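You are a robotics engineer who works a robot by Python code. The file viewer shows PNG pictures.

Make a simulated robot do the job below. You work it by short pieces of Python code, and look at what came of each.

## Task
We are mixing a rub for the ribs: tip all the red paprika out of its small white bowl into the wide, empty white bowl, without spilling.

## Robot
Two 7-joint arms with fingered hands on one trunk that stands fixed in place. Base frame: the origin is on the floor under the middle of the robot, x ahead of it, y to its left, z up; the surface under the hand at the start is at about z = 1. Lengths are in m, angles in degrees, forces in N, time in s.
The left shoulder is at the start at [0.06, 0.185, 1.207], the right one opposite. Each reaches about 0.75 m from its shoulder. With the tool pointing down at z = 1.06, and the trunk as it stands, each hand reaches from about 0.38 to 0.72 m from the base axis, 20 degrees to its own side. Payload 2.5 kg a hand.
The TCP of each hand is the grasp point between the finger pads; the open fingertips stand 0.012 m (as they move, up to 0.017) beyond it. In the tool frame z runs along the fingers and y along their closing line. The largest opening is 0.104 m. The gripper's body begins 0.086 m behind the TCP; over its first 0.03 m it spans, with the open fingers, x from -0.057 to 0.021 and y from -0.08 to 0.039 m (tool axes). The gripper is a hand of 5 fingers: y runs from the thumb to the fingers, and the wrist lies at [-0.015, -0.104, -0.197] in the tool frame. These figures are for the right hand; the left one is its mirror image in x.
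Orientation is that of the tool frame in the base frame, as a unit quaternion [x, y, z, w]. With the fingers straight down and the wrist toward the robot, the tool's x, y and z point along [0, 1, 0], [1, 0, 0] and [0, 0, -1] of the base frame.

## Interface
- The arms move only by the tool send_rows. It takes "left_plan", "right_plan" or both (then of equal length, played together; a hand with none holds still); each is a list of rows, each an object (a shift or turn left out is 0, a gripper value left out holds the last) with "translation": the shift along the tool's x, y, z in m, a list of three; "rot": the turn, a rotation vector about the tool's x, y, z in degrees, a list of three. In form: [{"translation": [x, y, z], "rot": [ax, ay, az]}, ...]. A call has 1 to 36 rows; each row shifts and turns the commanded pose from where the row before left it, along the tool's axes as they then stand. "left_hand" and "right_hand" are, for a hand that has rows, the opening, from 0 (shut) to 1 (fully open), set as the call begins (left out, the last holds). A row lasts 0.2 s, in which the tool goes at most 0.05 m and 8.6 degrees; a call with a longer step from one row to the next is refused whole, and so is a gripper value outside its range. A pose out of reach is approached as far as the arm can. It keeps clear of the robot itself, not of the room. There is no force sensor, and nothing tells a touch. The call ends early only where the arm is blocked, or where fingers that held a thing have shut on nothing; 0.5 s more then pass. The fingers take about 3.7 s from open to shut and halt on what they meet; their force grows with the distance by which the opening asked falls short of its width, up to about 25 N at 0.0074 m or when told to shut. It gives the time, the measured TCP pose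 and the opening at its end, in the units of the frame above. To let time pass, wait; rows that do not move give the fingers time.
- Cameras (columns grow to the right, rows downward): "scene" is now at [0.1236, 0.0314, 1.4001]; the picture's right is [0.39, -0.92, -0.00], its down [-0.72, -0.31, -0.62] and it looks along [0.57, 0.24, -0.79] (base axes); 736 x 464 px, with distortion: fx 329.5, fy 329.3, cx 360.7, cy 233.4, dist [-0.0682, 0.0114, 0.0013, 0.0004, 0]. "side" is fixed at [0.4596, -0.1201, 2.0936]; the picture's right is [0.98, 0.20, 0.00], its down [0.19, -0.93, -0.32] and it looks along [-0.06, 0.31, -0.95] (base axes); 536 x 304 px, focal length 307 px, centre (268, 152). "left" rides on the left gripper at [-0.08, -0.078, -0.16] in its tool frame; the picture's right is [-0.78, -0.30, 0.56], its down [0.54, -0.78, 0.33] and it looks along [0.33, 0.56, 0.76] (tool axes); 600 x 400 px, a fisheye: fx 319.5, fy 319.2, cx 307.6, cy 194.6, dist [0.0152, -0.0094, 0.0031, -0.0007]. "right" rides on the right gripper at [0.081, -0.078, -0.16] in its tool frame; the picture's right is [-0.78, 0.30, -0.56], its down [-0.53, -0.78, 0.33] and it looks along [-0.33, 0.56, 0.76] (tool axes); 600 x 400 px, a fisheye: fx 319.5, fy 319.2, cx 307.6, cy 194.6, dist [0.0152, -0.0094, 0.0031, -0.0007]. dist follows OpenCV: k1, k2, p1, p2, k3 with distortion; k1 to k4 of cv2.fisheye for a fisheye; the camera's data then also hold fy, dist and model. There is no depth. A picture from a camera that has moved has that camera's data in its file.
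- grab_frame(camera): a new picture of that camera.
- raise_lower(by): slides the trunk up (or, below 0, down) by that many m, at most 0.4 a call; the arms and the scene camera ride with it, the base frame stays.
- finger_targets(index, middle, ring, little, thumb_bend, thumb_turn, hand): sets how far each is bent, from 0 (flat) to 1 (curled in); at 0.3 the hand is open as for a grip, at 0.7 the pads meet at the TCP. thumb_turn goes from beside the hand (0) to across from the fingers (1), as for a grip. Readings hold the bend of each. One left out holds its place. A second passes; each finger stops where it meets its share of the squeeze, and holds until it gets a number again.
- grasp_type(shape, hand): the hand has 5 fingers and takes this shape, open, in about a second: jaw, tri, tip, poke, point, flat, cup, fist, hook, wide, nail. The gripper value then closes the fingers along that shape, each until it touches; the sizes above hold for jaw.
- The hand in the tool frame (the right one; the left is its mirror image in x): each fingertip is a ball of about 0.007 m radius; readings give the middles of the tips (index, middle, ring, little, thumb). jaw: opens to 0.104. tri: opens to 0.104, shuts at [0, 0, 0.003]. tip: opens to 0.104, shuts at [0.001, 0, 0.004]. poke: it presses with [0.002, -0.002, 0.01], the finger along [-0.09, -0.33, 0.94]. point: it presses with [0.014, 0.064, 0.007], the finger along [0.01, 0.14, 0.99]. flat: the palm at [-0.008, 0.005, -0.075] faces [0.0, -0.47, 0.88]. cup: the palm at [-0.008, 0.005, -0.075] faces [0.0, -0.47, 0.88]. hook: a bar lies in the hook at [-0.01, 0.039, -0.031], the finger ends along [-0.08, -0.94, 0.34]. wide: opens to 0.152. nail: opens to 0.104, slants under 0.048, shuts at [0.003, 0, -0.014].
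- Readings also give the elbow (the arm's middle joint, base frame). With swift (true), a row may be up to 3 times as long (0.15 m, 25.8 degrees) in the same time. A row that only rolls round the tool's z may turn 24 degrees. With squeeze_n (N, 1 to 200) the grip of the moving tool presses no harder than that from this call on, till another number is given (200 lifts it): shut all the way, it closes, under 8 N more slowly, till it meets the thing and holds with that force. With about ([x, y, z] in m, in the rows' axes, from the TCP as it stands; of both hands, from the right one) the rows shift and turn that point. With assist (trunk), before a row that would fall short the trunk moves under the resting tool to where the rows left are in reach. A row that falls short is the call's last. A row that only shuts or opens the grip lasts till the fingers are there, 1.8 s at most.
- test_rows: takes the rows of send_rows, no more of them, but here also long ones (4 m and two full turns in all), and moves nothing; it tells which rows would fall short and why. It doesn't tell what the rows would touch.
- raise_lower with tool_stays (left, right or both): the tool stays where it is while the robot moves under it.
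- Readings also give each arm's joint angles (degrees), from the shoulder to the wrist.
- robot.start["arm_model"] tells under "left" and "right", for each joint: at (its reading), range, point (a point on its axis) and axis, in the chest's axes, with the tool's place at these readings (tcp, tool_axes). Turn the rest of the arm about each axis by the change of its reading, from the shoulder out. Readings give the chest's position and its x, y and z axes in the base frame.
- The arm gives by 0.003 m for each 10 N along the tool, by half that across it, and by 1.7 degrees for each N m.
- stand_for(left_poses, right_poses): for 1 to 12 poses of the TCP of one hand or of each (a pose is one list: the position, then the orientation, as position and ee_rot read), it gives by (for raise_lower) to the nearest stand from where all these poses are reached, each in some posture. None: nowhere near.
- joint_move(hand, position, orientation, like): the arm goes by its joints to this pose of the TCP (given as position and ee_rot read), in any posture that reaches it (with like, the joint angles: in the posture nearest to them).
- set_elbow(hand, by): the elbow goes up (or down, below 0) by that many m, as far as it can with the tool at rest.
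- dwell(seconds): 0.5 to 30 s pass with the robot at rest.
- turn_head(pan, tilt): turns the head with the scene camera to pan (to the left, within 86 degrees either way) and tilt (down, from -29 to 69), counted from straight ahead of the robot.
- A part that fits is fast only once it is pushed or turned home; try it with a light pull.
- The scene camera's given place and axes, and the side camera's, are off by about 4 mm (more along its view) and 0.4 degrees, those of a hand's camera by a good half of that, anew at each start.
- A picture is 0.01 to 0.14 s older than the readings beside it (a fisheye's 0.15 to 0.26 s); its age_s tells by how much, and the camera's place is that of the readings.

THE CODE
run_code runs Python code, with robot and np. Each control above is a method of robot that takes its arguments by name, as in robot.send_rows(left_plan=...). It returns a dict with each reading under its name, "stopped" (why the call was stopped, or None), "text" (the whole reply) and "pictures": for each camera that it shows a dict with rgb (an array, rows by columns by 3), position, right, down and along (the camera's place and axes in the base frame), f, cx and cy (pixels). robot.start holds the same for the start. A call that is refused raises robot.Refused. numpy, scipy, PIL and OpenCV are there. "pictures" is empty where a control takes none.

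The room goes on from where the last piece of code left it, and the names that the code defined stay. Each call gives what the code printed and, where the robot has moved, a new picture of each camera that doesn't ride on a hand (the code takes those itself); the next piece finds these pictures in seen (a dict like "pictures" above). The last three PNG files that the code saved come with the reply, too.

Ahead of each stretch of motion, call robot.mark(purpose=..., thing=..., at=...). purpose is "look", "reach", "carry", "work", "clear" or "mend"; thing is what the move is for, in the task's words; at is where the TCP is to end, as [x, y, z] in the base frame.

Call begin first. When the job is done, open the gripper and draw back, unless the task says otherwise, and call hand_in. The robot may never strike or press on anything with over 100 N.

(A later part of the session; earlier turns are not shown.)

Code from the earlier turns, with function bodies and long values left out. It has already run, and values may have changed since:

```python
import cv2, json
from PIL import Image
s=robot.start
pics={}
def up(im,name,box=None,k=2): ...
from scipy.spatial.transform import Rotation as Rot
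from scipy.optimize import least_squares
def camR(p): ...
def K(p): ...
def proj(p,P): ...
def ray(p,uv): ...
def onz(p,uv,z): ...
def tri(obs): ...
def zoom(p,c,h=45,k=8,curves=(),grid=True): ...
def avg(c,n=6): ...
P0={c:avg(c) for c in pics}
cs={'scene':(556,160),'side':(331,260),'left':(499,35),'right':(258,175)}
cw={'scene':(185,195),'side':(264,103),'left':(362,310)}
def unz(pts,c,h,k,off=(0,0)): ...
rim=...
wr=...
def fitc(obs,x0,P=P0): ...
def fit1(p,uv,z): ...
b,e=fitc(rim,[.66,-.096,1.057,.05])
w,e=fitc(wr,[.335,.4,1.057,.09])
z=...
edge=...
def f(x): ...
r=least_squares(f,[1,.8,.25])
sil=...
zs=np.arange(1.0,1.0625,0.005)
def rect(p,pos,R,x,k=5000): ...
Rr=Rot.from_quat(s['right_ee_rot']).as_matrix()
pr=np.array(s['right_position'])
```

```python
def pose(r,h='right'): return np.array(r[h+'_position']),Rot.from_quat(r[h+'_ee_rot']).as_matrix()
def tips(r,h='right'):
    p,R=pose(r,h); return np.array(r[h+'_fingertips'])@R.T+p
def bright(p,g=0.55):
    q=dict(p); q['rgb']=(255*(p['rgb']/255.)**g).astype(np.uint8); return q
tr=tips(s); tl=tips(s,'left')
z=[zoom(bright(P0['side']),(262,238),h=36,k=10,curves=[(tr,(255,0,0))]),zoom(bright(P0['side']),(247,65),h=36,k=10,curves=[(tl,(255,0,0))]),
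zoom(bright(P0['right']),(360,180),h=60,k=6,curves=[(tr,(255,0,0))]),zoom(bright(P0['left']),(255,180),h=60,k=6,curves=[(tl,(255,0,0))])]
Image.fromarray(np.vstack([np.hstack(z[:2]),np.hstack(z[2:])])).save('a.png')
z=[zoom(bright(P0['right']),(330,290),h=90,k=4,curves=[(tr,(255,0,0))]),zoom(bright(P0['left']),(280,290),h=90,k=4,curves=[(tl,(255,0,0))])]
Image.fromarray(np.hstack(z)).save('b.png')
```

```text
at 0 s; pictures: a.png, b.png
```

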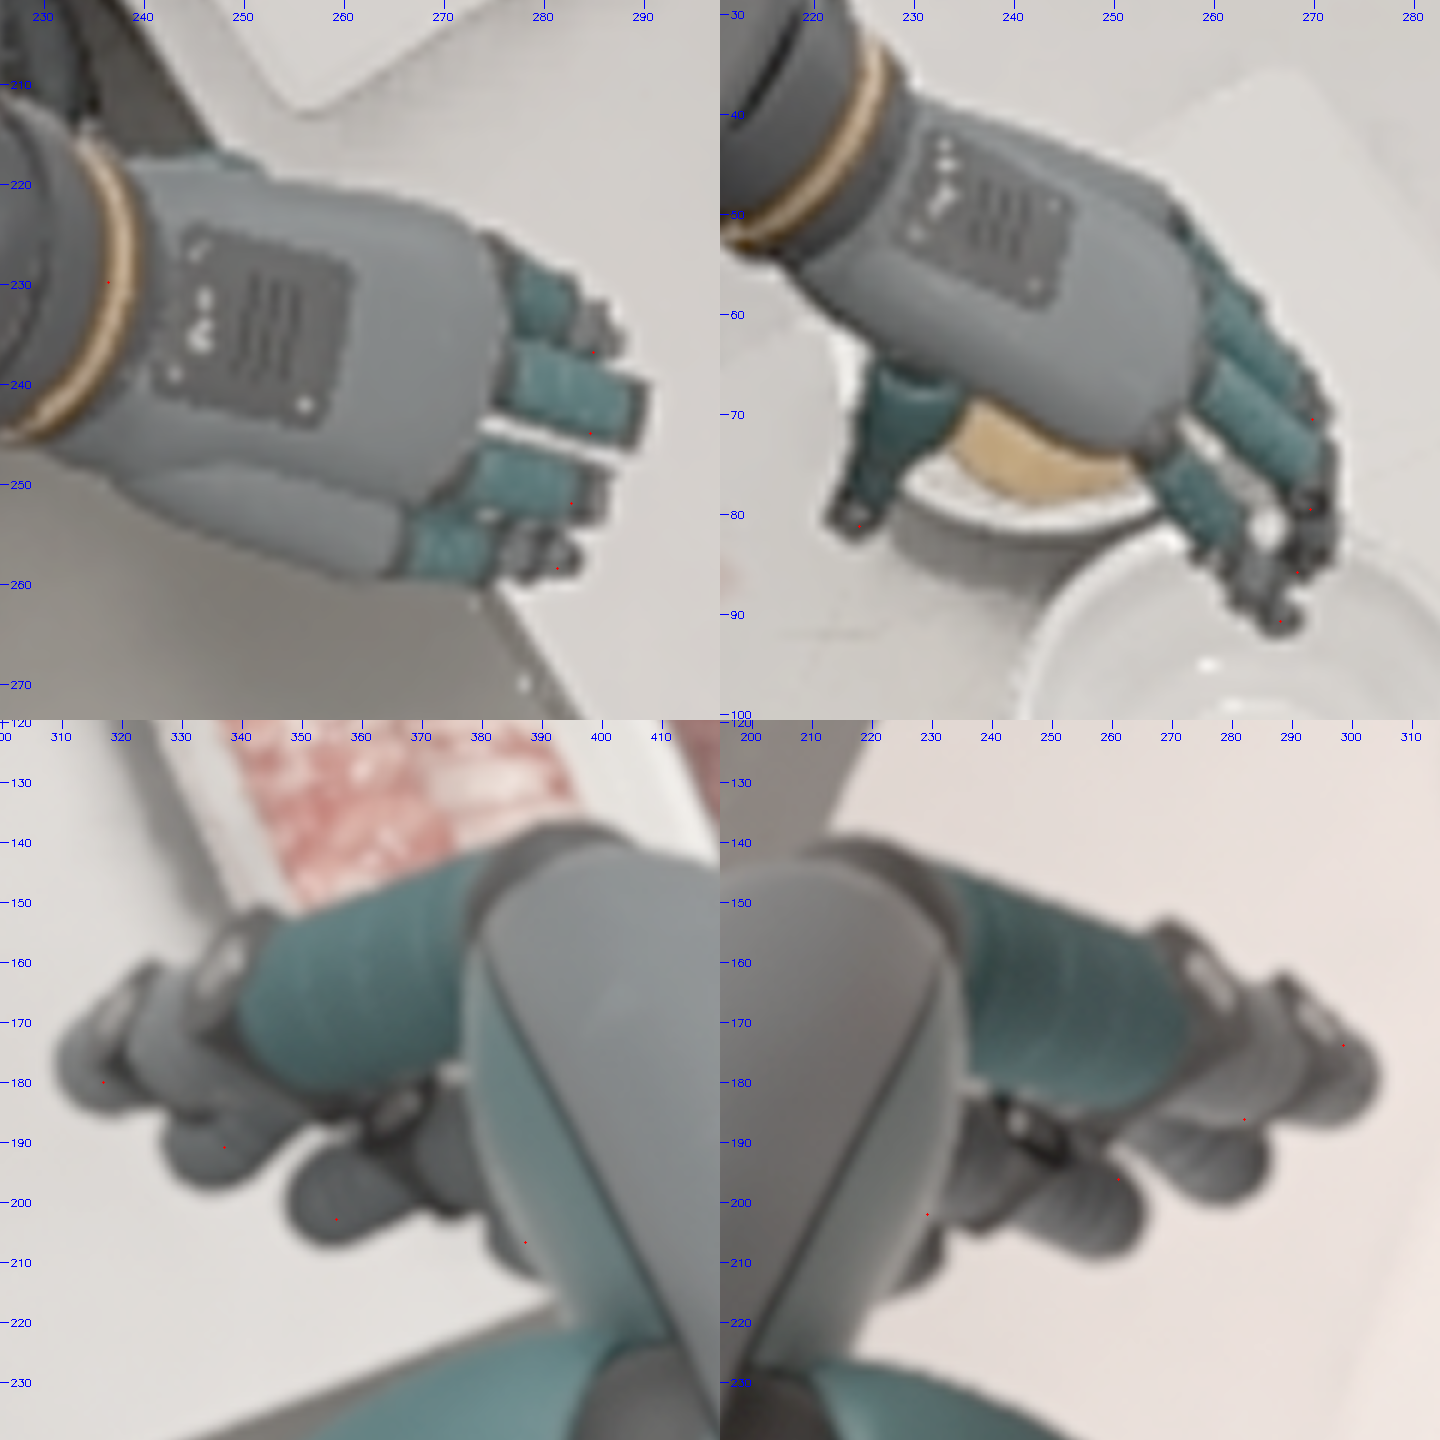

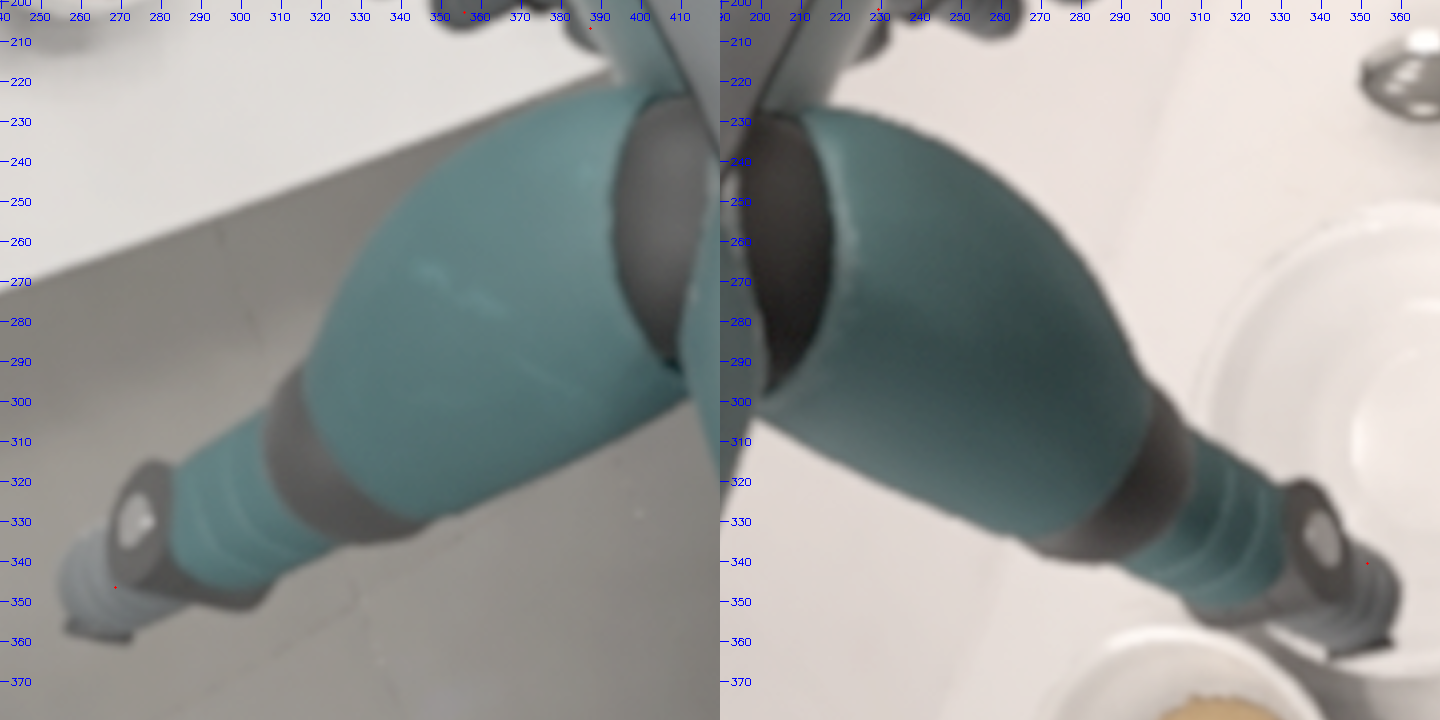

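```python
AM=s['arm_model']; chest=np.array(s['chest position']); CA=np.array(s['chest axes']).T
def rv(a,t):
    a=np.array(a,float); a=a/np.linalg.norm(a); Kk=np.array([[0,-a[2],a[1]],[a[2],0,-a[0]],[-a[1],a[0],0]]); t=np.radians(t)
    return np.eye(3)+np.sin(t)*Kk+(1-np.cos(t))*Kk@Kk
def fk(h,q,dz=0):
    m=AM[h]; R=np.eye(3); t=np.zeros(3); pts=[]
    for i in range(7):
        p=np.array(m['point'][i]); pts.append(R@p+t)
        Ri=rv(m['axis'][i],q[i]-m['at'][i]); t=t+R@(p-Ri@p); R=R@Ri
    c=chest+[0,0,dz]
    return CA@(R@np.array(m['tcp'])+t)+c, CA@R@np.array(m['tool_axes']).T, np.array(pts)@CA.T+c
print(fk('right',s['right_joint angles']))
def ik(h,p,R,q0,dz=0,wm=0.003):
    rg=np.array(AM[h]['range']); mid=rg.mean(1); hw=(rg[:,1]-rg[:,0])/2
    def f(q):
        a,B,pts=fk(h,q,dz)
        mg=np.minimum(q-rg[:,0],rg[:,1]-q)
        return np.r_[a-p,0.2*Rot.from_matrix(B@R.T).as_rotvec(),wm*np.exp(-mg/12),1e-5*(q-q0),0.1*max(0,1.13-pts[3][2])]
    r=least_squares(f,np.clip(q0,rg[:,0]+.1,rg[:,1]-.1),bounds=(rg[:,0],rg[:,1]),max_nfev=40,x_scale=30)
    q=r.x; return q,np.linalg.norm(r.fun[:6]),np.min(np.minimum(q-rg[:,0],rg[:,1]-q))
Z=np.array([0,0,1.])
def Rgrasp(h,yaw,pitch,roll=0):
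    sg=1 if h=='right' else -1
    ph=np.radians(pitch); z=np.array([np.cos(ph),0,-np.sin(ph)]); y=np.array([0,-sg,0.]); x=np.cross(y,z)
    return rv(Z,yaw)@rv([1,0,0],-sg*roll)@np.c_[x,y,z]
Bc=np.array([0.6625,-0.097,1.061]); Wc=np.array([0.338,0.405,1.065]); RB=0.054
def pourpose(h,pitch,alpha,dyaw,th,lip,off=(0.0,0,-0.016),roll=0):
    sg=1 if h=='right' else -1
    yaw=dyaw-sg*alpha; d=rv(Z,dyaw)[:,0]; T=rv(np.cross(Z,d),th)
    return lip+T@(-RB*d+rv(Z,yaw)@np.array(off)), T@Rgrasp(h,yaw,pitch,roll)
import time; t0=time.time()
for h,yaws in (('right',(10,30,50,70)),('left',(-30,-50,-70,-90))):
    for yaw in yaws:
        q,e,mg=ik(h,Bc+[0,0,-.016],Rgrasp(h,yaw,38),np.array(s[h+'_joint angles']))
        print(h,yaw,q.round(),round(e,4),round(mg),fk(h,q)[2][3].round(2))
for h,dys in (('right',(100,120,140,160,180)),('left',(-120,-90,-60,-30,0,30))):
  for al in (20,45):
    for dy in dys:
        q=np.array(s[h+'_joint angles']); out=[]
        for th in (0,45,90,125):
            d=rv(Z,dy)[:,0]; lip=Wc-0.025*d+[0,0,np.interp(th,[0,45,90,125],[.09,.045,.03,.03])]
            p,R=pourpose(h,38,al,dy,th,lip); q,e,mg=ik(h,p,R,q); out.append((round(e,3),round(mg)))
        print(h,al,dy,[(float(a),b_) for a,b_ in out],q.round(),fk(h,q)[2][3].round(2),fk(h,q)[2][5].round(2))
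print(time.time()-t0)
```

```text
(array([ 0.43108022, -0.07971705,  1.34511439]), array([[ 2.63250756e-04,  1.00001464e+00,  2.76935033e-03],
       [ 1.00000227e+00, -2.50388348e-04,  6.63927343e-05],
       [ 6.71140285e-05,  2.76932984e-03, -1.00001697e+00]]), array([[ 0.0609    , -0.1237    ,  1.20687806],
       [ 0.06089972, -0.1839001 ,  1.20683826],
       [ 0.11377712, -0.21759728,  1.25812375],
       [ 0.24011183, -0.27854236,  1.38641891],
       [ 0.27576663, -0.22802598,  1.44321931],
       [ 0.32611323, -0.09472934,  1.54203041],
       [ 0.35929389, -0.09471808,  1.49823936]]))
right 10 [  97.   10. -114.   70. -137.   81.   -9.] 0.0 27 [ 0.33 -0.21  1.23]
right 30 [ 100.   23. -116.   83. -144.   62.  -16.] 0.0 20 [ 0.31 -0.27  1.24]
right 50 [  86.   36.  -95.   83. -147.   44.  -47.] 0.0 17 [ 0.29 -0.33  1.19]
right 70 [  76.   38.  -76.   71. -111.   31. -105.] 0.0 53 [ 0.28 -0.33  1.16]
left -30 [-66. 147.  58. 104.  39. -43. 168.] 0.1797 0 [0.28 0.32 1.29]
left -50 [-66. 147.  56. 101.  35. -32. 161.] 0.1542 0 [0.28 0.32 1.29]
left -70 [-66. 147.  54.  98.  33. -20. 153.] 0.1398 0 [0.28 0.32 1.29]
left -90 [-66. 147.  49.  92. 164.   5.  13.] 0.1412 0 [0.28 0.32 1.29]
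right 20 100 [(0.0, 0), (0.075, 0), (0.177, 0), (0.25, 0)] [ 113.  -23.  -90.   92. -143.   88. -131.] [ 0.28 -0.06  1.3 ] [0.2  0.18 1.27]
right 20 120 [(0.0, 9), (0.045, 0), (0.138, 0), (0.201, 0)] [  99.  -23.  -91.   94. -164.   83. -143.] [ 0.3  -0.06  1.24] [0.2  0.18 1.22]
right 20 140 [(0.0, 5), (0.029, 0), (0.101, 0), (0.152, 0)] [ 101.  -23.  -92.   93. -164.   72. -145.] [ 0.3  -0.06  1.25] [0.21 0.18 1.22]
right 20 160 [(0.036, 0), (0.035, 0), (0.068, 0), (0.106, 0)] [ 102.  -23.  -93.   91. -164.   60. -149.] [ 0.3  -0.06  1.26] [0.22 0.18 1.22]
right 20 180 [(0.095, 0), (0.062, 0), (0.044, 0), (0.064, 0)] [  98.  -23.  -92.   86. -164.   47. -158.] [ 0.3  -0.06  1.24] [0.24 0.19 1.22]
right 45 100 [(0.054, 0), (0.116, 0), (0.188, 0), (0.227, 0)] [ 107.  -23.  -95.   96. -164.   87. -131.] [ 0.29 -0.06  1.28] [0.2  0.17 1.22]
right 45 120 [(0.012, 0), (0.072, 0), (0.138, 0), (0.18, 0)] [ 110.  -23.  -96.   96. -164.   77. -130.] [ 0.29 -0.06  1.29] [0.2  0.17 1.22]
right 45 140 [(0.0, 3), (0.037, 0), (0.094, 0), (0.138, 0)] [ 112.  -23.  -97.   94. -164.   67. -128.] [ 0.29 -0.06  1.29] [0.21 0.17 1.23]
right 45 160 [(0.004, 0), (0.017, 0), (0.057, 0), (0.106, 0)] [ 111.  -23.  -96.   90. -164.   54. -131.] [ 0.29 -0.06  1.29] [0.22 0.18 1.23]
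right 45 180 [(0.048, 0), (0.024, 0), (0.031, 0), (0.078, 0)] [  81.  -23.  -82.   77. -164.   26. -172.] [ 0.3  -0.06  1.17] [0.28 0.19 1.21]
left 20 -120 [(0.002, 3), (0.0, 41), (0.0, 16), (0.015, 0)] [  98.  138. -101.  144.    6.  -12.    8.] [-0.13  0.38  1.18] [0.13 0.37 1.18]
left 20 -90 [(0.0, 28), (0.0, 26), (0.0, 1), (0.053, 0)] [ -25.  117.    5.  144.    9. -105.   55.] [0.13 0.43 1.31] [0.25 0.25 1.17]
left 20 -60 [(0.0, 6), (0.0, 13), (0.007, 0), (0.0, 1)] [ -34.  145.   14.  139.   53. -114.   85.] [0.2  0.34 1.38] [0.28 0.2  1.18]
left 20 -30 [(0.007, 0), (0.0, 1), (0.0, 8), (0.029, 0)] [ -40.  147.   19.  114.   75. -115.   79.] [0.22 0.33 1.37] [0.38 0.21 1.2 ]
left 20 0 [(0.064, 0), (0.0, 6), (0.004, 0), (0.068, 0)] [ -45.  147.   15.   92.   91. -115.   77.] [0.24 0.33 1.36] [0.44 0.28 1.22]
left 20 30 [(0.098, 0), (0.0, 2), (0.044, 0), (0.105, 0)] [ -48.  147.    5.   76.  113. -115.   81.] [0.24 0.33 1.34] [0.46 0.36 1.22]
left 45 -120 [(0.0, 29), (0.0, 18), (0.0, 4), (0.001, 2)] [ -56.   30.   62.  133.  162.  -17. -152.] [-0.12  0.34  1.07] [0.12 0.41 1.12]
left 45 -90 [(0.0, 12), (0.0, 8), (0.023, 0), (0.027, 0)] [-64.  47.  39. 144. -66. -48.  56.] [-0.09  0.39  1.12] [0.16 0.32 1.09]
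left 45 -60 [(0.0, 5), (0.015, 0), (0.032, 0), (0.008, 0)] [  11.   68.  -34.  144.  -51. -115.   19.] [0.1  0.43 1.1 ] [0.24 0.22 1.11]
left 45 -30 [(0.042, 0), (0.017, 0), (0.01, 0), (0.06, 0)] [ -36.  147.   10.  129.   57. -115.   94.] [0.21 0.33 1.38] [0.32 0.22 1.18]
left 45 0 [(0.067, 0), (0.006, 0), (0.055, 0), (0.095, 0)] [ -43.  147.   12.  106.   76. -115.   88.] [0.23 0.33 1.36] [0.4  0.26 1.18]
left 45 30 [(0.137, 0), (0.043, 0), (0.096, 0), (0.132, 0)] [ -50.  147.    7.   85.   96. -115.   87.] [0.25 0.33 1.34] [0.45 0.33 1.18]
2.8987252712249756
at 0 s; pictures: none, as the robot has not moved
```

```python
def bowl_in_tool(h,pitch,roll=0,off=(0.0,0,-0.016)):
    R=Rgrasp(h,0,pitch,roll); return R.T@(-np.array(off)), R.T  # rim centre in tool, bowl axes (f,l,u cols) in tool
def pstate(p,R,cb,Ab):
    c=p+R@cb; A=R@Ab; u=A[:,2]; th=np.degrees(np.arccos(np.clip(u[2],-1,1)))
    g=-Z+u*u[2]; g/=np.linalg.norm(g)+1e-12
    return c,th,c+RB*g,np.degrees(np.arctan2(g@A[:,1],g@A[:,0])),np.degrees(np.arctan2(u[1],u[0]))%360
def solve(h,pitch,th,q0,dz=0,roll=0,arange=(-10,60)):
    cb,Ab=bowl_in_tool(h,pitch,roll); rg=np.array(AM[h]['range']); sg=1 if h=='right' else -1
    def f(q):
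        p,R,pts=fk(h,q,dz); c,t,lip,al,dy=pstate(p,R,cb,Ab); al*=sg
        d=rv(Z,dy)[:,0]; tgt=Wc-0.015*d+[0,0,np.interp(th,[45,90,125],[.045,.03,.03])]
        mg=np.minimum(q-rg[:,0],rg[:,1]-q)
        cam=p+R@[sg*.081,-.078,-.16]
        return np.r_[(lip-tgt)*[.3,.3,1],(t-th)*.004,0.002*max(0,al-arange[1],arange[0]-al),max(0,1.07-cam[2]),max(0,1.10-pts[5][2]),0.02*np.exp(-mg/10),0.3*max(0,1.12-pts[3][2])]
    r=least_squares(f,np.clip(q0,rg[:,0]+.1,rg[:,1]-.1),bounds=(rg[:,0],rg[:,1]),max_nfev=60,x_scale=30)
    q=r.x; p,R,pts=fk(h,q,dz); c,t,lip,al,dy=pstate(p,R,cb,Ab)
    return r.cost,q,'q %s mg %d th %.0f lip %s al %.0f dy %.0f elb %s wr %s cam %s'%(q.round().astype(int).tolist(),np.min(np.minimum(q-rg[:,0],rg[:,1]-q)),t,(lip-Wc).round(3).tolist(),al*sg,dy,pts[3].round(2).tolist(),pts[5].round(2).tolist(),(p+R@[sg*.081,-.078,-.16]).round(2).tolist())
for dz in (-0.05,0,0.07):
  for pitch in (20,30,40):
    print('right dz',dz,'pitch',pitch); q=np.array([90,-10,-85,70,-130,20,-110.])
    for th in (50,90,125):
        c,q,t=solve('right',pitch,th,q,dz,arange=(-10,80 if th<80 else 60)); print('  ',t)
rng=np.random.default_rng(0)
for dz in (0,0.07):
  for pitch in (30,):
    rg=np.array(AM['left']['range'])
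    L=sorted([solve('left',pitch,125,rng.uniform(rg[:,0],rg[:,1]),dz) for i in range(25)],key=lambda a:a[0])
    print('left',dz,pitch)
    for l in L[:10]: print('  ',l[2])
```

```text
right dz -0.05 pitch 20
   q [101, -16, -90, 74, -140, 28, -90] mg 7 th 50 lip [0.013, -0.028, 0.043] al 48 dy 165 elb [0.31, -0.09, 1.21] wr [0.33, 0.16, 1.21] cam [0.28, 0.25, 1.24]
   q [90, -16, -85, 70, -139, 3, -145] mg 6 th 90 lip [0.014, -0.024, 0.03] al 54 dy 190 elb [0.31, -0.09, 1.16] wr [0.35, 0.16, 1.18] cam [0.26, 0.22, 1.16]
   q [105, -16, -96, 74, -148, -6, -157] mg 7 th 125 lip [0.012, -0.017, 0.03] al 34 dy 207 elb [0.31, -0.09, 1.22] wr [0.33, 0.16, 1.2] cam [0.27, 0.2, 1.12]
right dz -0.05 pitch 30
   q [101, -17, -90, 72, -141, 27, -96] mg 6 th 50 lip [0.013, -0.032, 0.043] al 53 dy 176 elb [0.31, -0.09, 1.21] wr [0.33, 0.17, 1.21] cam [0.27, 0.25, 1.23]
   q [91, -17, -86, 70, -141, 2, -148] mg 6 th 90 lip [0.013, -0.024, 0.03] al 51 dy 198 elb [0.31, -0.09, 1.16] wr [0.35, 0.17, 1.18] cam [0.26, 0.22, 1.15]
   q [111, -16, -99, 76, -151, -5, -160] mg 6 th 125 lip [0.011, -0.015, 0.031] al 19 dy 220 elb [0.3, -0.09, 1.24] wr [0.32, 0.16, 1.21] cam [0.28, 0.19, 1.12]
right dz -0.05 pitch 40
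   q [101, -18, -89, 71, -142, 25, -102] mg 5 th 50 lip [0.012, -0.036, 0.043] al 58 dy 188 elb [0.31, -0.08, 1.2] wr [0.33, 0.17, 1.21] cam [0.27, 0.26, 1.22]
   q [92, -17, -87, 70, -143, 1, -151] mg 6 th 90 lip [0.012, -0.024, 0.03] al 48 dy 207 elb [0.31, -0.09, 1.17] wr [0.35, 0.17, 1.18] cam [0.26, 0.22, 1.14]
   q [119, -18, -101, 83, -155, 9, -163] mg 5 th 124 lip [0.01, -0.019, 0.032] al -2 dy 228 elb [0.28, -0.08, 1.28] wr [0.28, 0.17, 1.22] cam [0.27, 0.19, 1.12]
right dz 0 pitch 20
   q [92, -16, -89, 73, -142, 27, -98] mg 7 th 50 lip [0.013, -0.028, 0.043] al 45 dy 165 elb [0.31, -0.09, 1.22] wr [0.34, 0.16, 1.22] cam [0.28, 0.25, 1.25]
   q [82, -16, -87, 70, -142, 2, -149] mg 6 th 90 lip [0.013, -0.024, 0.03] al 53 dy 190 elb [0.31, -0.09, 1.17] wr [0.35, 0.16, 1.18] cam [0.26, 0.22, 1.16]
   q [100, -16, -100, 75, -151, -6, -159] mg 6 th 125 lip [0.012, -0.018, 0.031] al 30 dy 210 elb [0.31, -0.09, 1.25] wr [0.33, 0.16, 1.21] cam [0.27, 0.19, 1.13]
right dz 0 pitch 30
   q [92, -17, -89, 71, -143, 26, -104] mg 5 th 50 lip [0.013, -0.033, 0.043] al 50 dy 176 elb [0.31, -0.09, 1.22] wr [0.34, 0.17, 1.22] cam [0.28, 0.25, 1.24]
   q [84, -17, -88, 69, -144, 1, -152] mg 6 th 90 lip [0.013, -0.024, 0.03] al 50 dy 199 elb [0.31, -0.09, 1.18] wr [0.35, 0.17, 1.18] cam [0.26, 0.22, 1.15]
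   q [107, -17, -103, 77, -154, -2, -162] mg 5 th 125 lip [0.011, -0.018, 0.031] al 12 dy 224 elb [0.3, -0.08, 1.28] wr [0.32, 0.17, 1.23] cam [0.28, 0.19, 1.13]
right dz 0 pitch 40
   q [91, -18, -89, 70, -144, 24, -111] mg 4 th 50 lip [0.013, -0.037, 0.043] al 55 dy 188 elb [0.31, -0.08, 1.21] wr [0.34, 0.17, 1.22] cam [0.27, 0.25, 1.23]
   q [86, -17, -90, 69, -146, -1, -154] mg 5 th 90 lip [0.012, -0.025, 0.03] al 46 dy 208 elb [0.31, -0.09, 1.19] wr [0.35, 0.17, 1.19] cam [0.27, 0.22, 1.14]
   q [115, -20, -104, 87, -158, 18, -165] mg 3 th 124 lip [0.012, -0.028, 0.033] al -8 dy 227 elb [0.29, -0.07, 1.31] wr [0.27, 0.17, 1.23] cam [0.27, 0.19, 1.13]
right dz 0.07 pitch 20
   q [80, -16, -89, 70, -143, 25, -109] mg 6 th 50 lip [0.013, -0.03, 0.043] al 41 dy 164 elb [0.31, -0.09, 1.23] wr [0.35, 0.16, 1.23] cam [0.29, 0.25, 1.26]
   q [74, -16, -90, 67, -146, 0, -154] mg 6 th 90 lip [0.013, -0.026, 0.03] al 50 dy 190 elb [0.3, -0.09, 1.21] wr [0.35, 0.16, 1.19] cam [0.26, 0.22, 1.17]
   q [95, -18, -105, 73, -154, -6, -162] mg 5 th 125 lip [0.013, -0.023, 0.031] al 23 dy 215 elb [0.31, -0.08, 1.29] wr [0.33, 0.16, 1.23] cam [0.28, 0.19, 1.14]
right dz 0.07 pitch 30
   q [79, -17, -88, 68, -144, 23, -117] mg 5 th 50 lip [0.013, -0.035, 0.044] al 47 dy 176 elb [0.31, -0.08, 1.23] wr [0.35, 0.17, 1.23] cam [0.28, 0.25, 1.24]
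   q [76, -17, -92, 67, -148, -2, -156] mg 5 th 90 lip [0.012, -0.027, 0.03] al 47 dy 199 elb [0.31, -0.09, 1.21] wr [0.35, 0.17, 1.19] cam [0.26, 0.22, 1.16]
   q [102, -19, -108, 79, -158, 4, -166] mg 3 th 124 lip [0.014, -0.025, 0.033] al 3 dy 227 elb [0.31, -0.08, 1.32] wr [0.31, 0.17, 1.25] cam [0.28, 0.18, 1.15]
right dz 0.07 pitch 40
   q [78, -18, -88, 67, -145, 21, -125] mg 4 th 50 lip [0.012, -0.039, 0.044] al 53 dy 189 elb [0.31, -0.08, 1.22] wr [0.35, 0.17, 1.22] cam [0.28, 0.25, 1.23]
   q [79, -18, -95, 66, -150, -4, -158] mg 5 th 90 lip [0.011, -0.028, 0.031] al 42 dy 209 elb [0.31, -0.08, 1.23] wr [0.35, 0.17, 1.2] cam [0.27, 0.21, 1.15]
   q [105, -22, -107, 88, -162, 29, -167] mg 0 th 122 lip [0.021, -0.041, 0.036] al -11 dy 223 elb [0.3, -0.07, 1.34] wr [0.26, 0.17, 1.25] cam [0.26, 0.18, 1.14]
left 0 30
   q [83, 114, -85, 90, -8, 80, 26] mg 32 th 125 lip [0.015, -0.001, 0.03] al 16 dy 176 elb [-0.03, 0.44, 1.22] wr [0.19, 0.56, 1.22] cam [0.18, 0.52, 1.12]
   q [83, 114, -85, 90, -8, 80, 26] mg 32 th 125 lip [0.015, -0.001, 0.03] al 16 dy 176 elb [-0.03, 0.44, 1.22] wr [0.19, 0.56, 1.22] cam [0.18, 0.52, 1.12]
   q [83, 114, -85, 90, -8, 80, 26] mg 32 th 125 lip [0.015, -0.001, 0.03] al 16 dy 176 elb [-0.03, 0.44, 1.22] wr [0.19, 0.56, 1.22] cam [0.18, 0.52, 1.12]
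   q [84, 114, -84, 90, -11, 80, 27] mg 32 th 125 lip [0.015, -0.002, 0.03] al 12 dy 173 elb [-0.03, 0.44, 1.22] wr [0.19, 0.56, 1.22] cam [0.18, 0.52, 1.13]
   q [-40, 62, 73, 93, -41, 89, 50] mg 26 th 125 lip [0.016, -0.002, 0.03] al 7 dy 172 elb [-0.0, 0.43, 1.12] wr [0.19, 0.55, 1.23] cam [0.18, 0.52, 1.13]
   q [-40, 62, 73, 93, -41, 89, 50] mg 26 th 125 lip [0.016, -0.002, 0.03] al 6 dy 172 elb [-0.0, 0.43, 1.12] wr [0.19, 0.55, 1.23] cam [0.18, 0.52, 1.13]
   q [-40, 62, 77, 100, 130, -89, -132] mg 25 th 125 lip [0.015, -0.004, 0.03] al -10 dy 163 elb [-0.01, 0.43, 1.12] wr [0.18, 0.53, 1.26] cam [0.18, 0.52, 1.15]
   q [-40, 62, 77, 100, 130, -89, -132] mg 25 th 125 lip [0.015, -0.004, 0.03] al -10 dy 163 elb [-0.01, 0.43, 1.12] wr [0.18, 0.53, 1.26] cam [0.18, 0.52, 1.15]
   q [-40, 62, 77, 100, 130, -89, -132] mg 25 th 125 lip [0.015, -0.004, 0.03] al -10 dy 163 elb [-0.01, 0.43, 1.12] wr [0.18, 0.53, 1.26] cam [0.18, 0.52, 1.15]
   q [-40, 62, 77, 100, 130, -89, -132] mg 25 th 125 lip [0.015, -0.004, 0.03] al -10 dy 163 elb [-0.01, 0.43, 1.12] wr [0.18, 0.53, 1.26] cam [0.18, 0.52, 1.15]
left 0.07 30
   q [67, 112, -88, 89, -2, 77, 5] mg 35 th 125 lip [0.015, -0.002, 0.03] al 10 dy 171 elb [-0.01, 0.44, 1.31] wr [0.2, 0.56, 1.23] cam [0.18, 0.53, 1.13]
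   q [64, 112, -90, 89, 7, 77, 3] mg 35 th 125 lip [0.015, -0.0, 0.03] al 18 dy 179 elb [-0.01, 0.44, 1.31] wr [0.19, 0.56, 1.21] cam [0.18, 0.51, 1.12]
   q [87, 114, -93, 93, -22, 76, 10] mg 33 th 125 lip [0.014, -0.006, 0.03] al -8 dy 156 elb [-0.03, 0.44, 1.28] wr [0.2, 0.55, 1.26] cam [0.19, 0.54, 1.15]
   q [-33, 44, 62, 97, -44, 80, 50] mg 32 th 125 lip [0.015, 0.004, 0.03] al 26 dy 194 elb [-0.03, 0.39, 1.12] wr [0.16, 0.54, 1.19] cam [0.16, 0.48, 1.11]
   q [-33, 44, 62, 97, -44, 80, 50] mg 32 th 125 lip [0.015, 0.004, 0.03] al 26 dy 194 elb [-0.03, 0.39, 1.12] wr [0.16, 0.54, 1.19] cam [0.16, 0.48, 1.11]
   q [-33, 45, 56, 91, -32, 81, 45] mg 32 th 125 lip [0.014, 0.005, 0.03] al 40 dy 200 elb [-0.03, 0.39, 1.12] wr [0.17, 0.55, 1.16] cam [0.16, 0.47, 1.08]
   q [27, 116, -92, 113, -114, -80, 140] mg 31 th 125 lip [0.01, 0.011, 0.03] al 47 dy 227 elb [0.02, 0.44, 1.37] wr [0.12, 0.47, 1.14] cam [0.16, 0.39, 1.07]
   q [27, 116, -92, 113, -114, -80, 140] mg 31 th 125 lip [0.01, 0.011, 0.03] al 47 dy 227 elb [0.02, 0.44, 1.37] wr [0.12, 0.47, 1.14] cam [0.16, 0.39, 1.07]
   q [131, 124, -111, 100, 133, -81, -145] mg 23 th 125 lip [0.015, -0.004, 0.03] al -5 dy 166 elb [-0.03, 0.42, 1.18] wr [0.18, 0.53, 1.25] cam [0.17, 0.52, 1.15]
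   q [147, 29, 111, 115, -104, -92, 119] mg 22 th 125 lip [0.016, -0.001, 0.03] al -10 dy 177 elb [0.19, 0.34, 1.46] wr [0.16, 0.49, 1.26] cam [0.15, 0.47, 1.15]
at 0 s; pictures: none, as the robot has not moved
```

```python
def rows_from(p0,R0,poses):
    rows=[]
    for p,R in poses:
        rows.append({'translation':(R0.T@(p-p0)).tolist(),'rot':np.degrees(Rot.from_matrix(R0.T@R).as_rotvec()).tolist()}); p0,R0=p,R
    return rows
def mkpath(pitch,yaw,keys,off=(0,0,-0.015)):
    Rg=Rgrasp('right',yaw,pitch); pg=Bc+rv(Z,yaw)@np.array(off)
    L=[(pg-0.07*Rg[:,2]+[0,0,.02],Rg),(pg,Rg),(pg+[0,0,.09],Rg),(np.array([.55,.15,1.15]),Rgrasp('right',85,pitch))]
    for th,al,dy,l in keys: L.append(pourpose('right',pitch,al,dy,th,Wc+l,off))
    return L
keys=[(0,45,150,[.03,-.035,.095]),(50,45,170,[.015,-.03,.045]),(90,42,195,[.014,-.022,.03]),(110,32,208,[.012,-.018,.03]),(125,22,217,[.012,-.016,.03]),(135,15,222,[.012,-.016,.035])]
L=mkpath(27,55,keys)
r=robot.test_rows(right_plan=rows_from(pr,Rr,L)); print(r)
```

```text
{'stopped': None, 'text': 'every row is in reach\nright fingertips at the last pose, as now bent (base frame): [[0.284, 0.406, 1.152], [0.289, 0.41, 1.168], [0.292, 0.409, 1.185], [0.288, 0.394, 1.205], [0.377, 0.336, 1.137]]', 'every row is in reach': '', 'right fingertips at the last pose, as now bent (base frame)': [[0.284, 0.406, 1.152], [0.289, 0.41, 1.168], [0.292, 0.409, 1.185], [0.288, 0.394, 1.205], [0.377, 0.336, 1.137]], 'pictures': {}}
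at 0 s; pictures: scene, side
```

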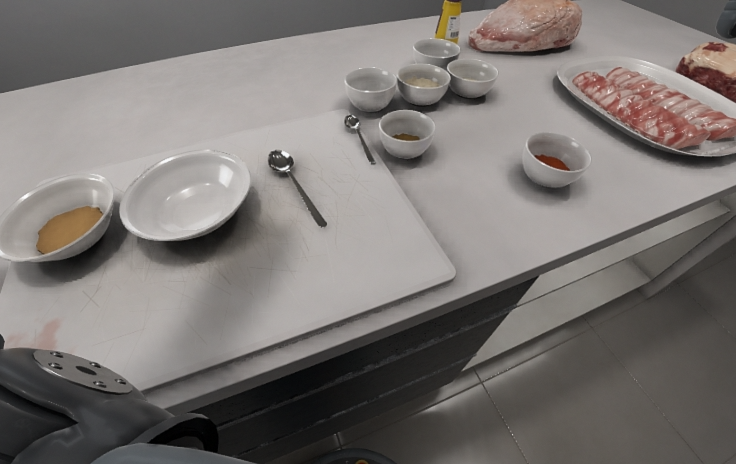

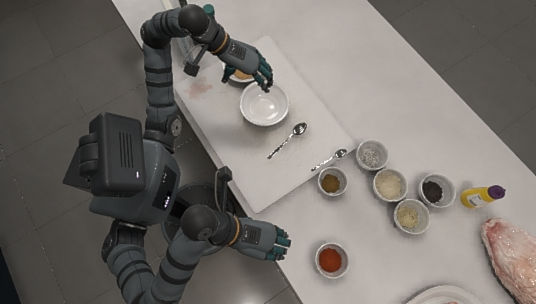

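```python
for dy_ in (0.015,0.03,0.045):
    k2=[(a,b_,c,np.array(l)+[0,dy_,0]) for a,b_,c,l in keys]
    print(dy_,robot.test_rows(right_plan=rows_from(pr,Rr,mkpath(27,55,k2)))['text'][:400])
L=mkpath(27,55,keys)
print('return',robot.test_rows(right_plan=rows_from(pr,Rr,L+L[-2::-1]))['text'][:300])
q=np.array(s['right_joint angles'])
for p,R in L:
    q,e,mg=ik('right',p,R,q); pts=fk('right',q)[2]
    print(p.round(3),q.round(),round(e,4),'elb',pts[3].round(2),'wr',pts[5].round(2),'cam',(p+R@[.081,-.078,-.16]).round(2),'little',(p+R@[-.043,.057,-.019]).round(3))
```

```text
0.015 right hand would fall short: row 7, 8, 9 (row 7: the arm would meet the robot's body; short by 0.014 m and 17.0 degrees; another posture of the arm reaches the last pose; with assist the robot looks for a place from which the rows are in reach)
right fingertips at the last pose, as now bent (base frame): [[0.284, 0.421, 1.153], [0.289, 0.425, 1.168], [0.292, 0.424, 1.186], [0.288, 0.409, 1.205], [
0.03 right hand would fall short: row 6, 7, 8, 9, 10 (row 6: the arm would meet the robot's body; short by 0.015 m and 28.0 degrees; another posture of the arm reaches the last pose; with assist the robot looks for a place from which the rows are in reach)
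right fingertips at the last pose, as now bent (base frame): [[0.284, 0.436, 1.152], [0.289, 0.44, 1.168], [0.292, 0.439, 1.185], [0.288, 0.424, 1.2
0.045 right hand would fall short: row 6, 7, 8, 9, 10 (row 6: the arm would meet the robot's body; short by 0.031 m and 53.0 degrees; no clear posture reaches the last pose from here; with assist the robot looks for a place from which the rows are in reach)
right fingertips at the last pose, as now bent (base frame): [[0.284, 0.451, 1.152], [0.289, 0.455, 1.168], [0.292, 0.454, 1.186], [0.288, 0.439, 1.
return every row is in reach
right fingertips at the last pose, as now bent (base frame): [[0.676, -0.178, 1.101], [0.673, -0.184, 1.086], [0.666, -0.194, 1.072], [0.651, -0.212, 1.068], [0.578, -0.114, 1.096]]
[ 0.627 -0.148  1.098] [  64.   51.  -60.   96. -143.   40.  -67.] 0.0 elb [ 0.23 -0.38  1.13] wr [ 0.44 -0.24  1.17] cam [ 0.5  -0.19  1.24] little [ 0.653 -0.211  1.068]
[ 0.662 -0.097  1.046] [  68.   39.  -73.   83. -156.   33.  -53.] 0.0002 elb [ 0.27 -0.34  1.13] wr [ 0.47 -0.19  1.12] cam [ 0.54 -0.14  1.19] little [ 0.688 -0.16   1.016]
[ 0.662 -0.097  1.136] [  82.   41.  -77.   86. -141.   40.  -59.] 0.0 elb [ 0.28 -0.35  1.18] wr [ 0.47 -0.19  1.21] cam [ 0.54 -0.14  1.28] little [ 0.688 -0.16   1.106]
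[0.55 0.15 1.15] [  87.   19.  -82.   89. -133.   37.  -64.] 0.0 elb [ 0.32 -0.25  1.19] wr [ 0.43 -0.02  1.23] cam [0.46 0.05 1.29] little [0.604 0.109 1.12 ]
[0.415 0.343 1.145] [  92.  -11.  -89.   75. -130.   30.  -62.] 0.0 elb [ 0.32 -0.11  1.22] wr [0.36 0.14 1.22] cam [0.37 0.22 1.29] little [0.479 0.323 1.115]
[0.398 0.367 1.142] [  96.  -18.  -91.   70. -135.   27. -105.] 0.0001 elb [ 0.31 -0.08  1.23] wr [0.34 0.17 1.23] cam [0.28 0.26 1.25] little [0.465 0.37  1.173]
[0.366 0.387 1.149] [  97.  -19.  -96.   68. -137.    3. -144.] 0.0001 elb [ 0.31 -0.08  1.24] wr [0.34 0.17 1.21] cam [0.26 0.23 1.18] little [0.391 0.412 1.214]
[0.346 0.385 1.151] [ 103.  -19. -101.   70. -145.   -5. -152.] 0.0001 elb [ 0.31 -0.08  1.26] wr [0.34 0.17 1.22] cam [0.27 0.21 1.15] little [0.339 0.414 1.218]
[0.335 0.378 1.148] [ 100.  -16.  -99.   77. -155.   -2. -163.] 0.0001 elb [ 0.31 -0.09  1.25] wr [0.33 0.16 1.21] cam [0.28 0.19 1.12] little [0.306 0.405 1.21 ]
[0.33  0.371 1.149] [  95.  -14.  -96.   83. -164.    4. -171.] 0.0005 elb [ 0.32 -0.1   1.23] wr [0.31 0.15 1.2 ] cam [0.28 0.19 1.1 ] little [0.288 0.395 1.205]
at 0 s; pictures: scene, side
```

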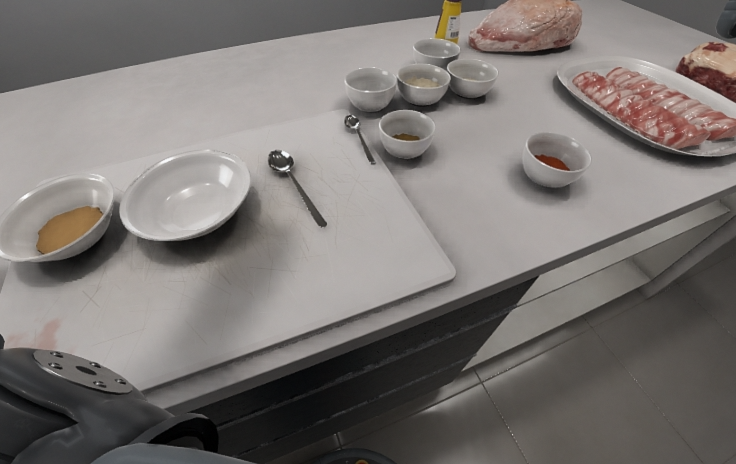

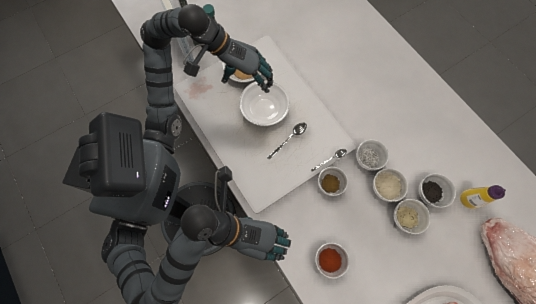

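```python
from scipy.spatial.transform import Slerp
def ease(t): return t*t*(3-2*t)
def slerp(Ra,Rb,t): return Ra@Rot.from_rotvec(t*Rot.from_matrix(Ra.T@Rb).as_rotvec()).as_matrix()
def bez(P,t):
    P=[np.array(a,float) for a in P]
    while len(P)>1: P=[(1-t)*a+t*b_ for a,b_ in zip(P[:-1],P[1:])]
    return P[0]
cmd=[pr.copy(),Rr.copy()]
def show(r):
    print({k:r[k] for k in r if k.startswith('right') or k in('t','stopped','chest position','left_position')})
def go(poses,**kw):
    global cmd,last
    rows=rows_from(cmd[0],cmd[1],poses)
    print('rows',len(rows),'max step',max(np.linalg.norm(x['translation']) for x in rows).round(4),max(np.linalg.norm(x['rot']) for x in rows).round(2))
    r=robot.send_rows(right_plan=rows,**kw); last=r
    cmd=[poses[-1][0].copy(),poses[-1][1].copy()]
    p,R=pose(r); show(r); print('err',(p-cmd[0]).round(4),np.degrees(Rot.from_matrix(R@cmd[1].T).as_rotvec()).round(2))
    if r['stopped']: print(r['text'])
    return r
PITCH,YAW=27,55
Rg=Rgrasp('right',YAW,PITCH); pg=Bc+[0,0,-.016]; ppre=pg-0.065*Rg[:,2]+[0,0,.012]
robot.mark(purpose='reach',thing='small white bowl of red paprika',at=pg.tolist())
r=robot.grasp_type(shape='wide',hand='right'); show(r)
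n=14
path=[(bez([pr,ppre-0.07*Rg[:,2]+[0,0,.05],ppre],ease(i/n)),slerp(Rr,Rg,ease(i/n))) for i in range(1,n+1)]
r=go(path)
P1={c:avg(c) for c in pics}
def circ(c,r,A=np.eye(3),n=60):
    a=np.linspace(0,2*np.pi,n,endpoint=False); return np.array(c)+r*(np.outer(np.cos(a),A[:,0])+np.outer(np.sin(a),A[:,1]))
def quad(P,X,curves=(),hs=(72,45,60,120),name='a.png',g=.7):
    z=[zoom(bright(P[c],g),proj(P[c],X)[0],h=h,k=360//h,curves=curves) for c,h in zip(['scene','side','left','right'],hs)]
    Image.fromarray(np.vstack([np.hstack(z[:2]),np.hstack(z[2:])])).save(name)
    print({c:(int(proj(P[c],X)[0][0]-h),int(proj(P[c],X)[0][1]-h),360//h) for c,h in zip(['scene','side','left','right'],hs)})
quad(P1,(Bc+ppre)/2,[(circ(Bc,RB),(0,255,0)),(tips(r),(255,0,0))])
up(P1['right']['rgb'],'b.png')
```

```text
{'stopped': None, 't': 0.9, 'left_position': [0.3144, 0.2908, 1.3704], 'right_position': [0.4335, -0.0801, 1.3448], 'right_ee_rot': [0.706, 0.708, -0.001, 0.0], 'right_grip_width': 0.1479, 'right_shape': 'wide', 'right_bend': [0.14, 0.18, 0.16, 0.05, 0.0, 1.0], 'right_fingertips': [[0.0054, 0.0818, -0.0127], [-0.0108, 0.0804, -0.0113], [-0.0287, 0.0792, -0.0134], [-0.0443, 0.0736, -0.033], [-0.0005, -0.0832, -0.0132]], 'right_joint angles': [134.1, 24.7, -77.7, 76.7, -87.1, 106.2, -126.9], 'right_elbow': [0.2389, -0.2789, 1.3875], 'chest position': [0.004, 0.0024, 1.2069]}
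rows 14 max step 0.04 7.58
{'stopped': None, 't': 4.8, 'left_position': [0.3139, 0.2908, 1.3701], 'right_position': [0.6284, -0.1467, 1.0874], 'right_ee_rot': [0.756, 0.394, 0.464, -0.24], 'right_grip_width': 0.1519, 'right_shape': 'wide', 'right_bend': [0.14, 0.16, 0.13, 0.0, 0.0, 1.0], 'right_fingertips': [[0.0055, 0.0839, -0.0141], [-0.0109, 0.0832, -0.0137], [-0.0278, 0.0842, -0.0171], [-0.0457, 0.0781, -0.038], [-0.0005, -0.0842, -0.0149]], 'right_joint angles': [74.7, 53.7, -77.9, 96.3, -148.0, 34.0, -53.1], 'right_elbow': [0.2303, -0.3927, 1.1647], "right joints allow a turn about the tool's z of": [110.0, -110.0], 'chest position': [0.0035, -0.0009, 1.2071]}
err [-0.0009 -0.0023  0.0009] [-0.09 -0.13 -0.04]
{'scene': (501, 81, 5), 'side': (281, 222, 8), 'left': (450, -44, 6), 'right': (152, 144, 3)}
at 5 s; pictures: scene, side, a.png, b.png
```

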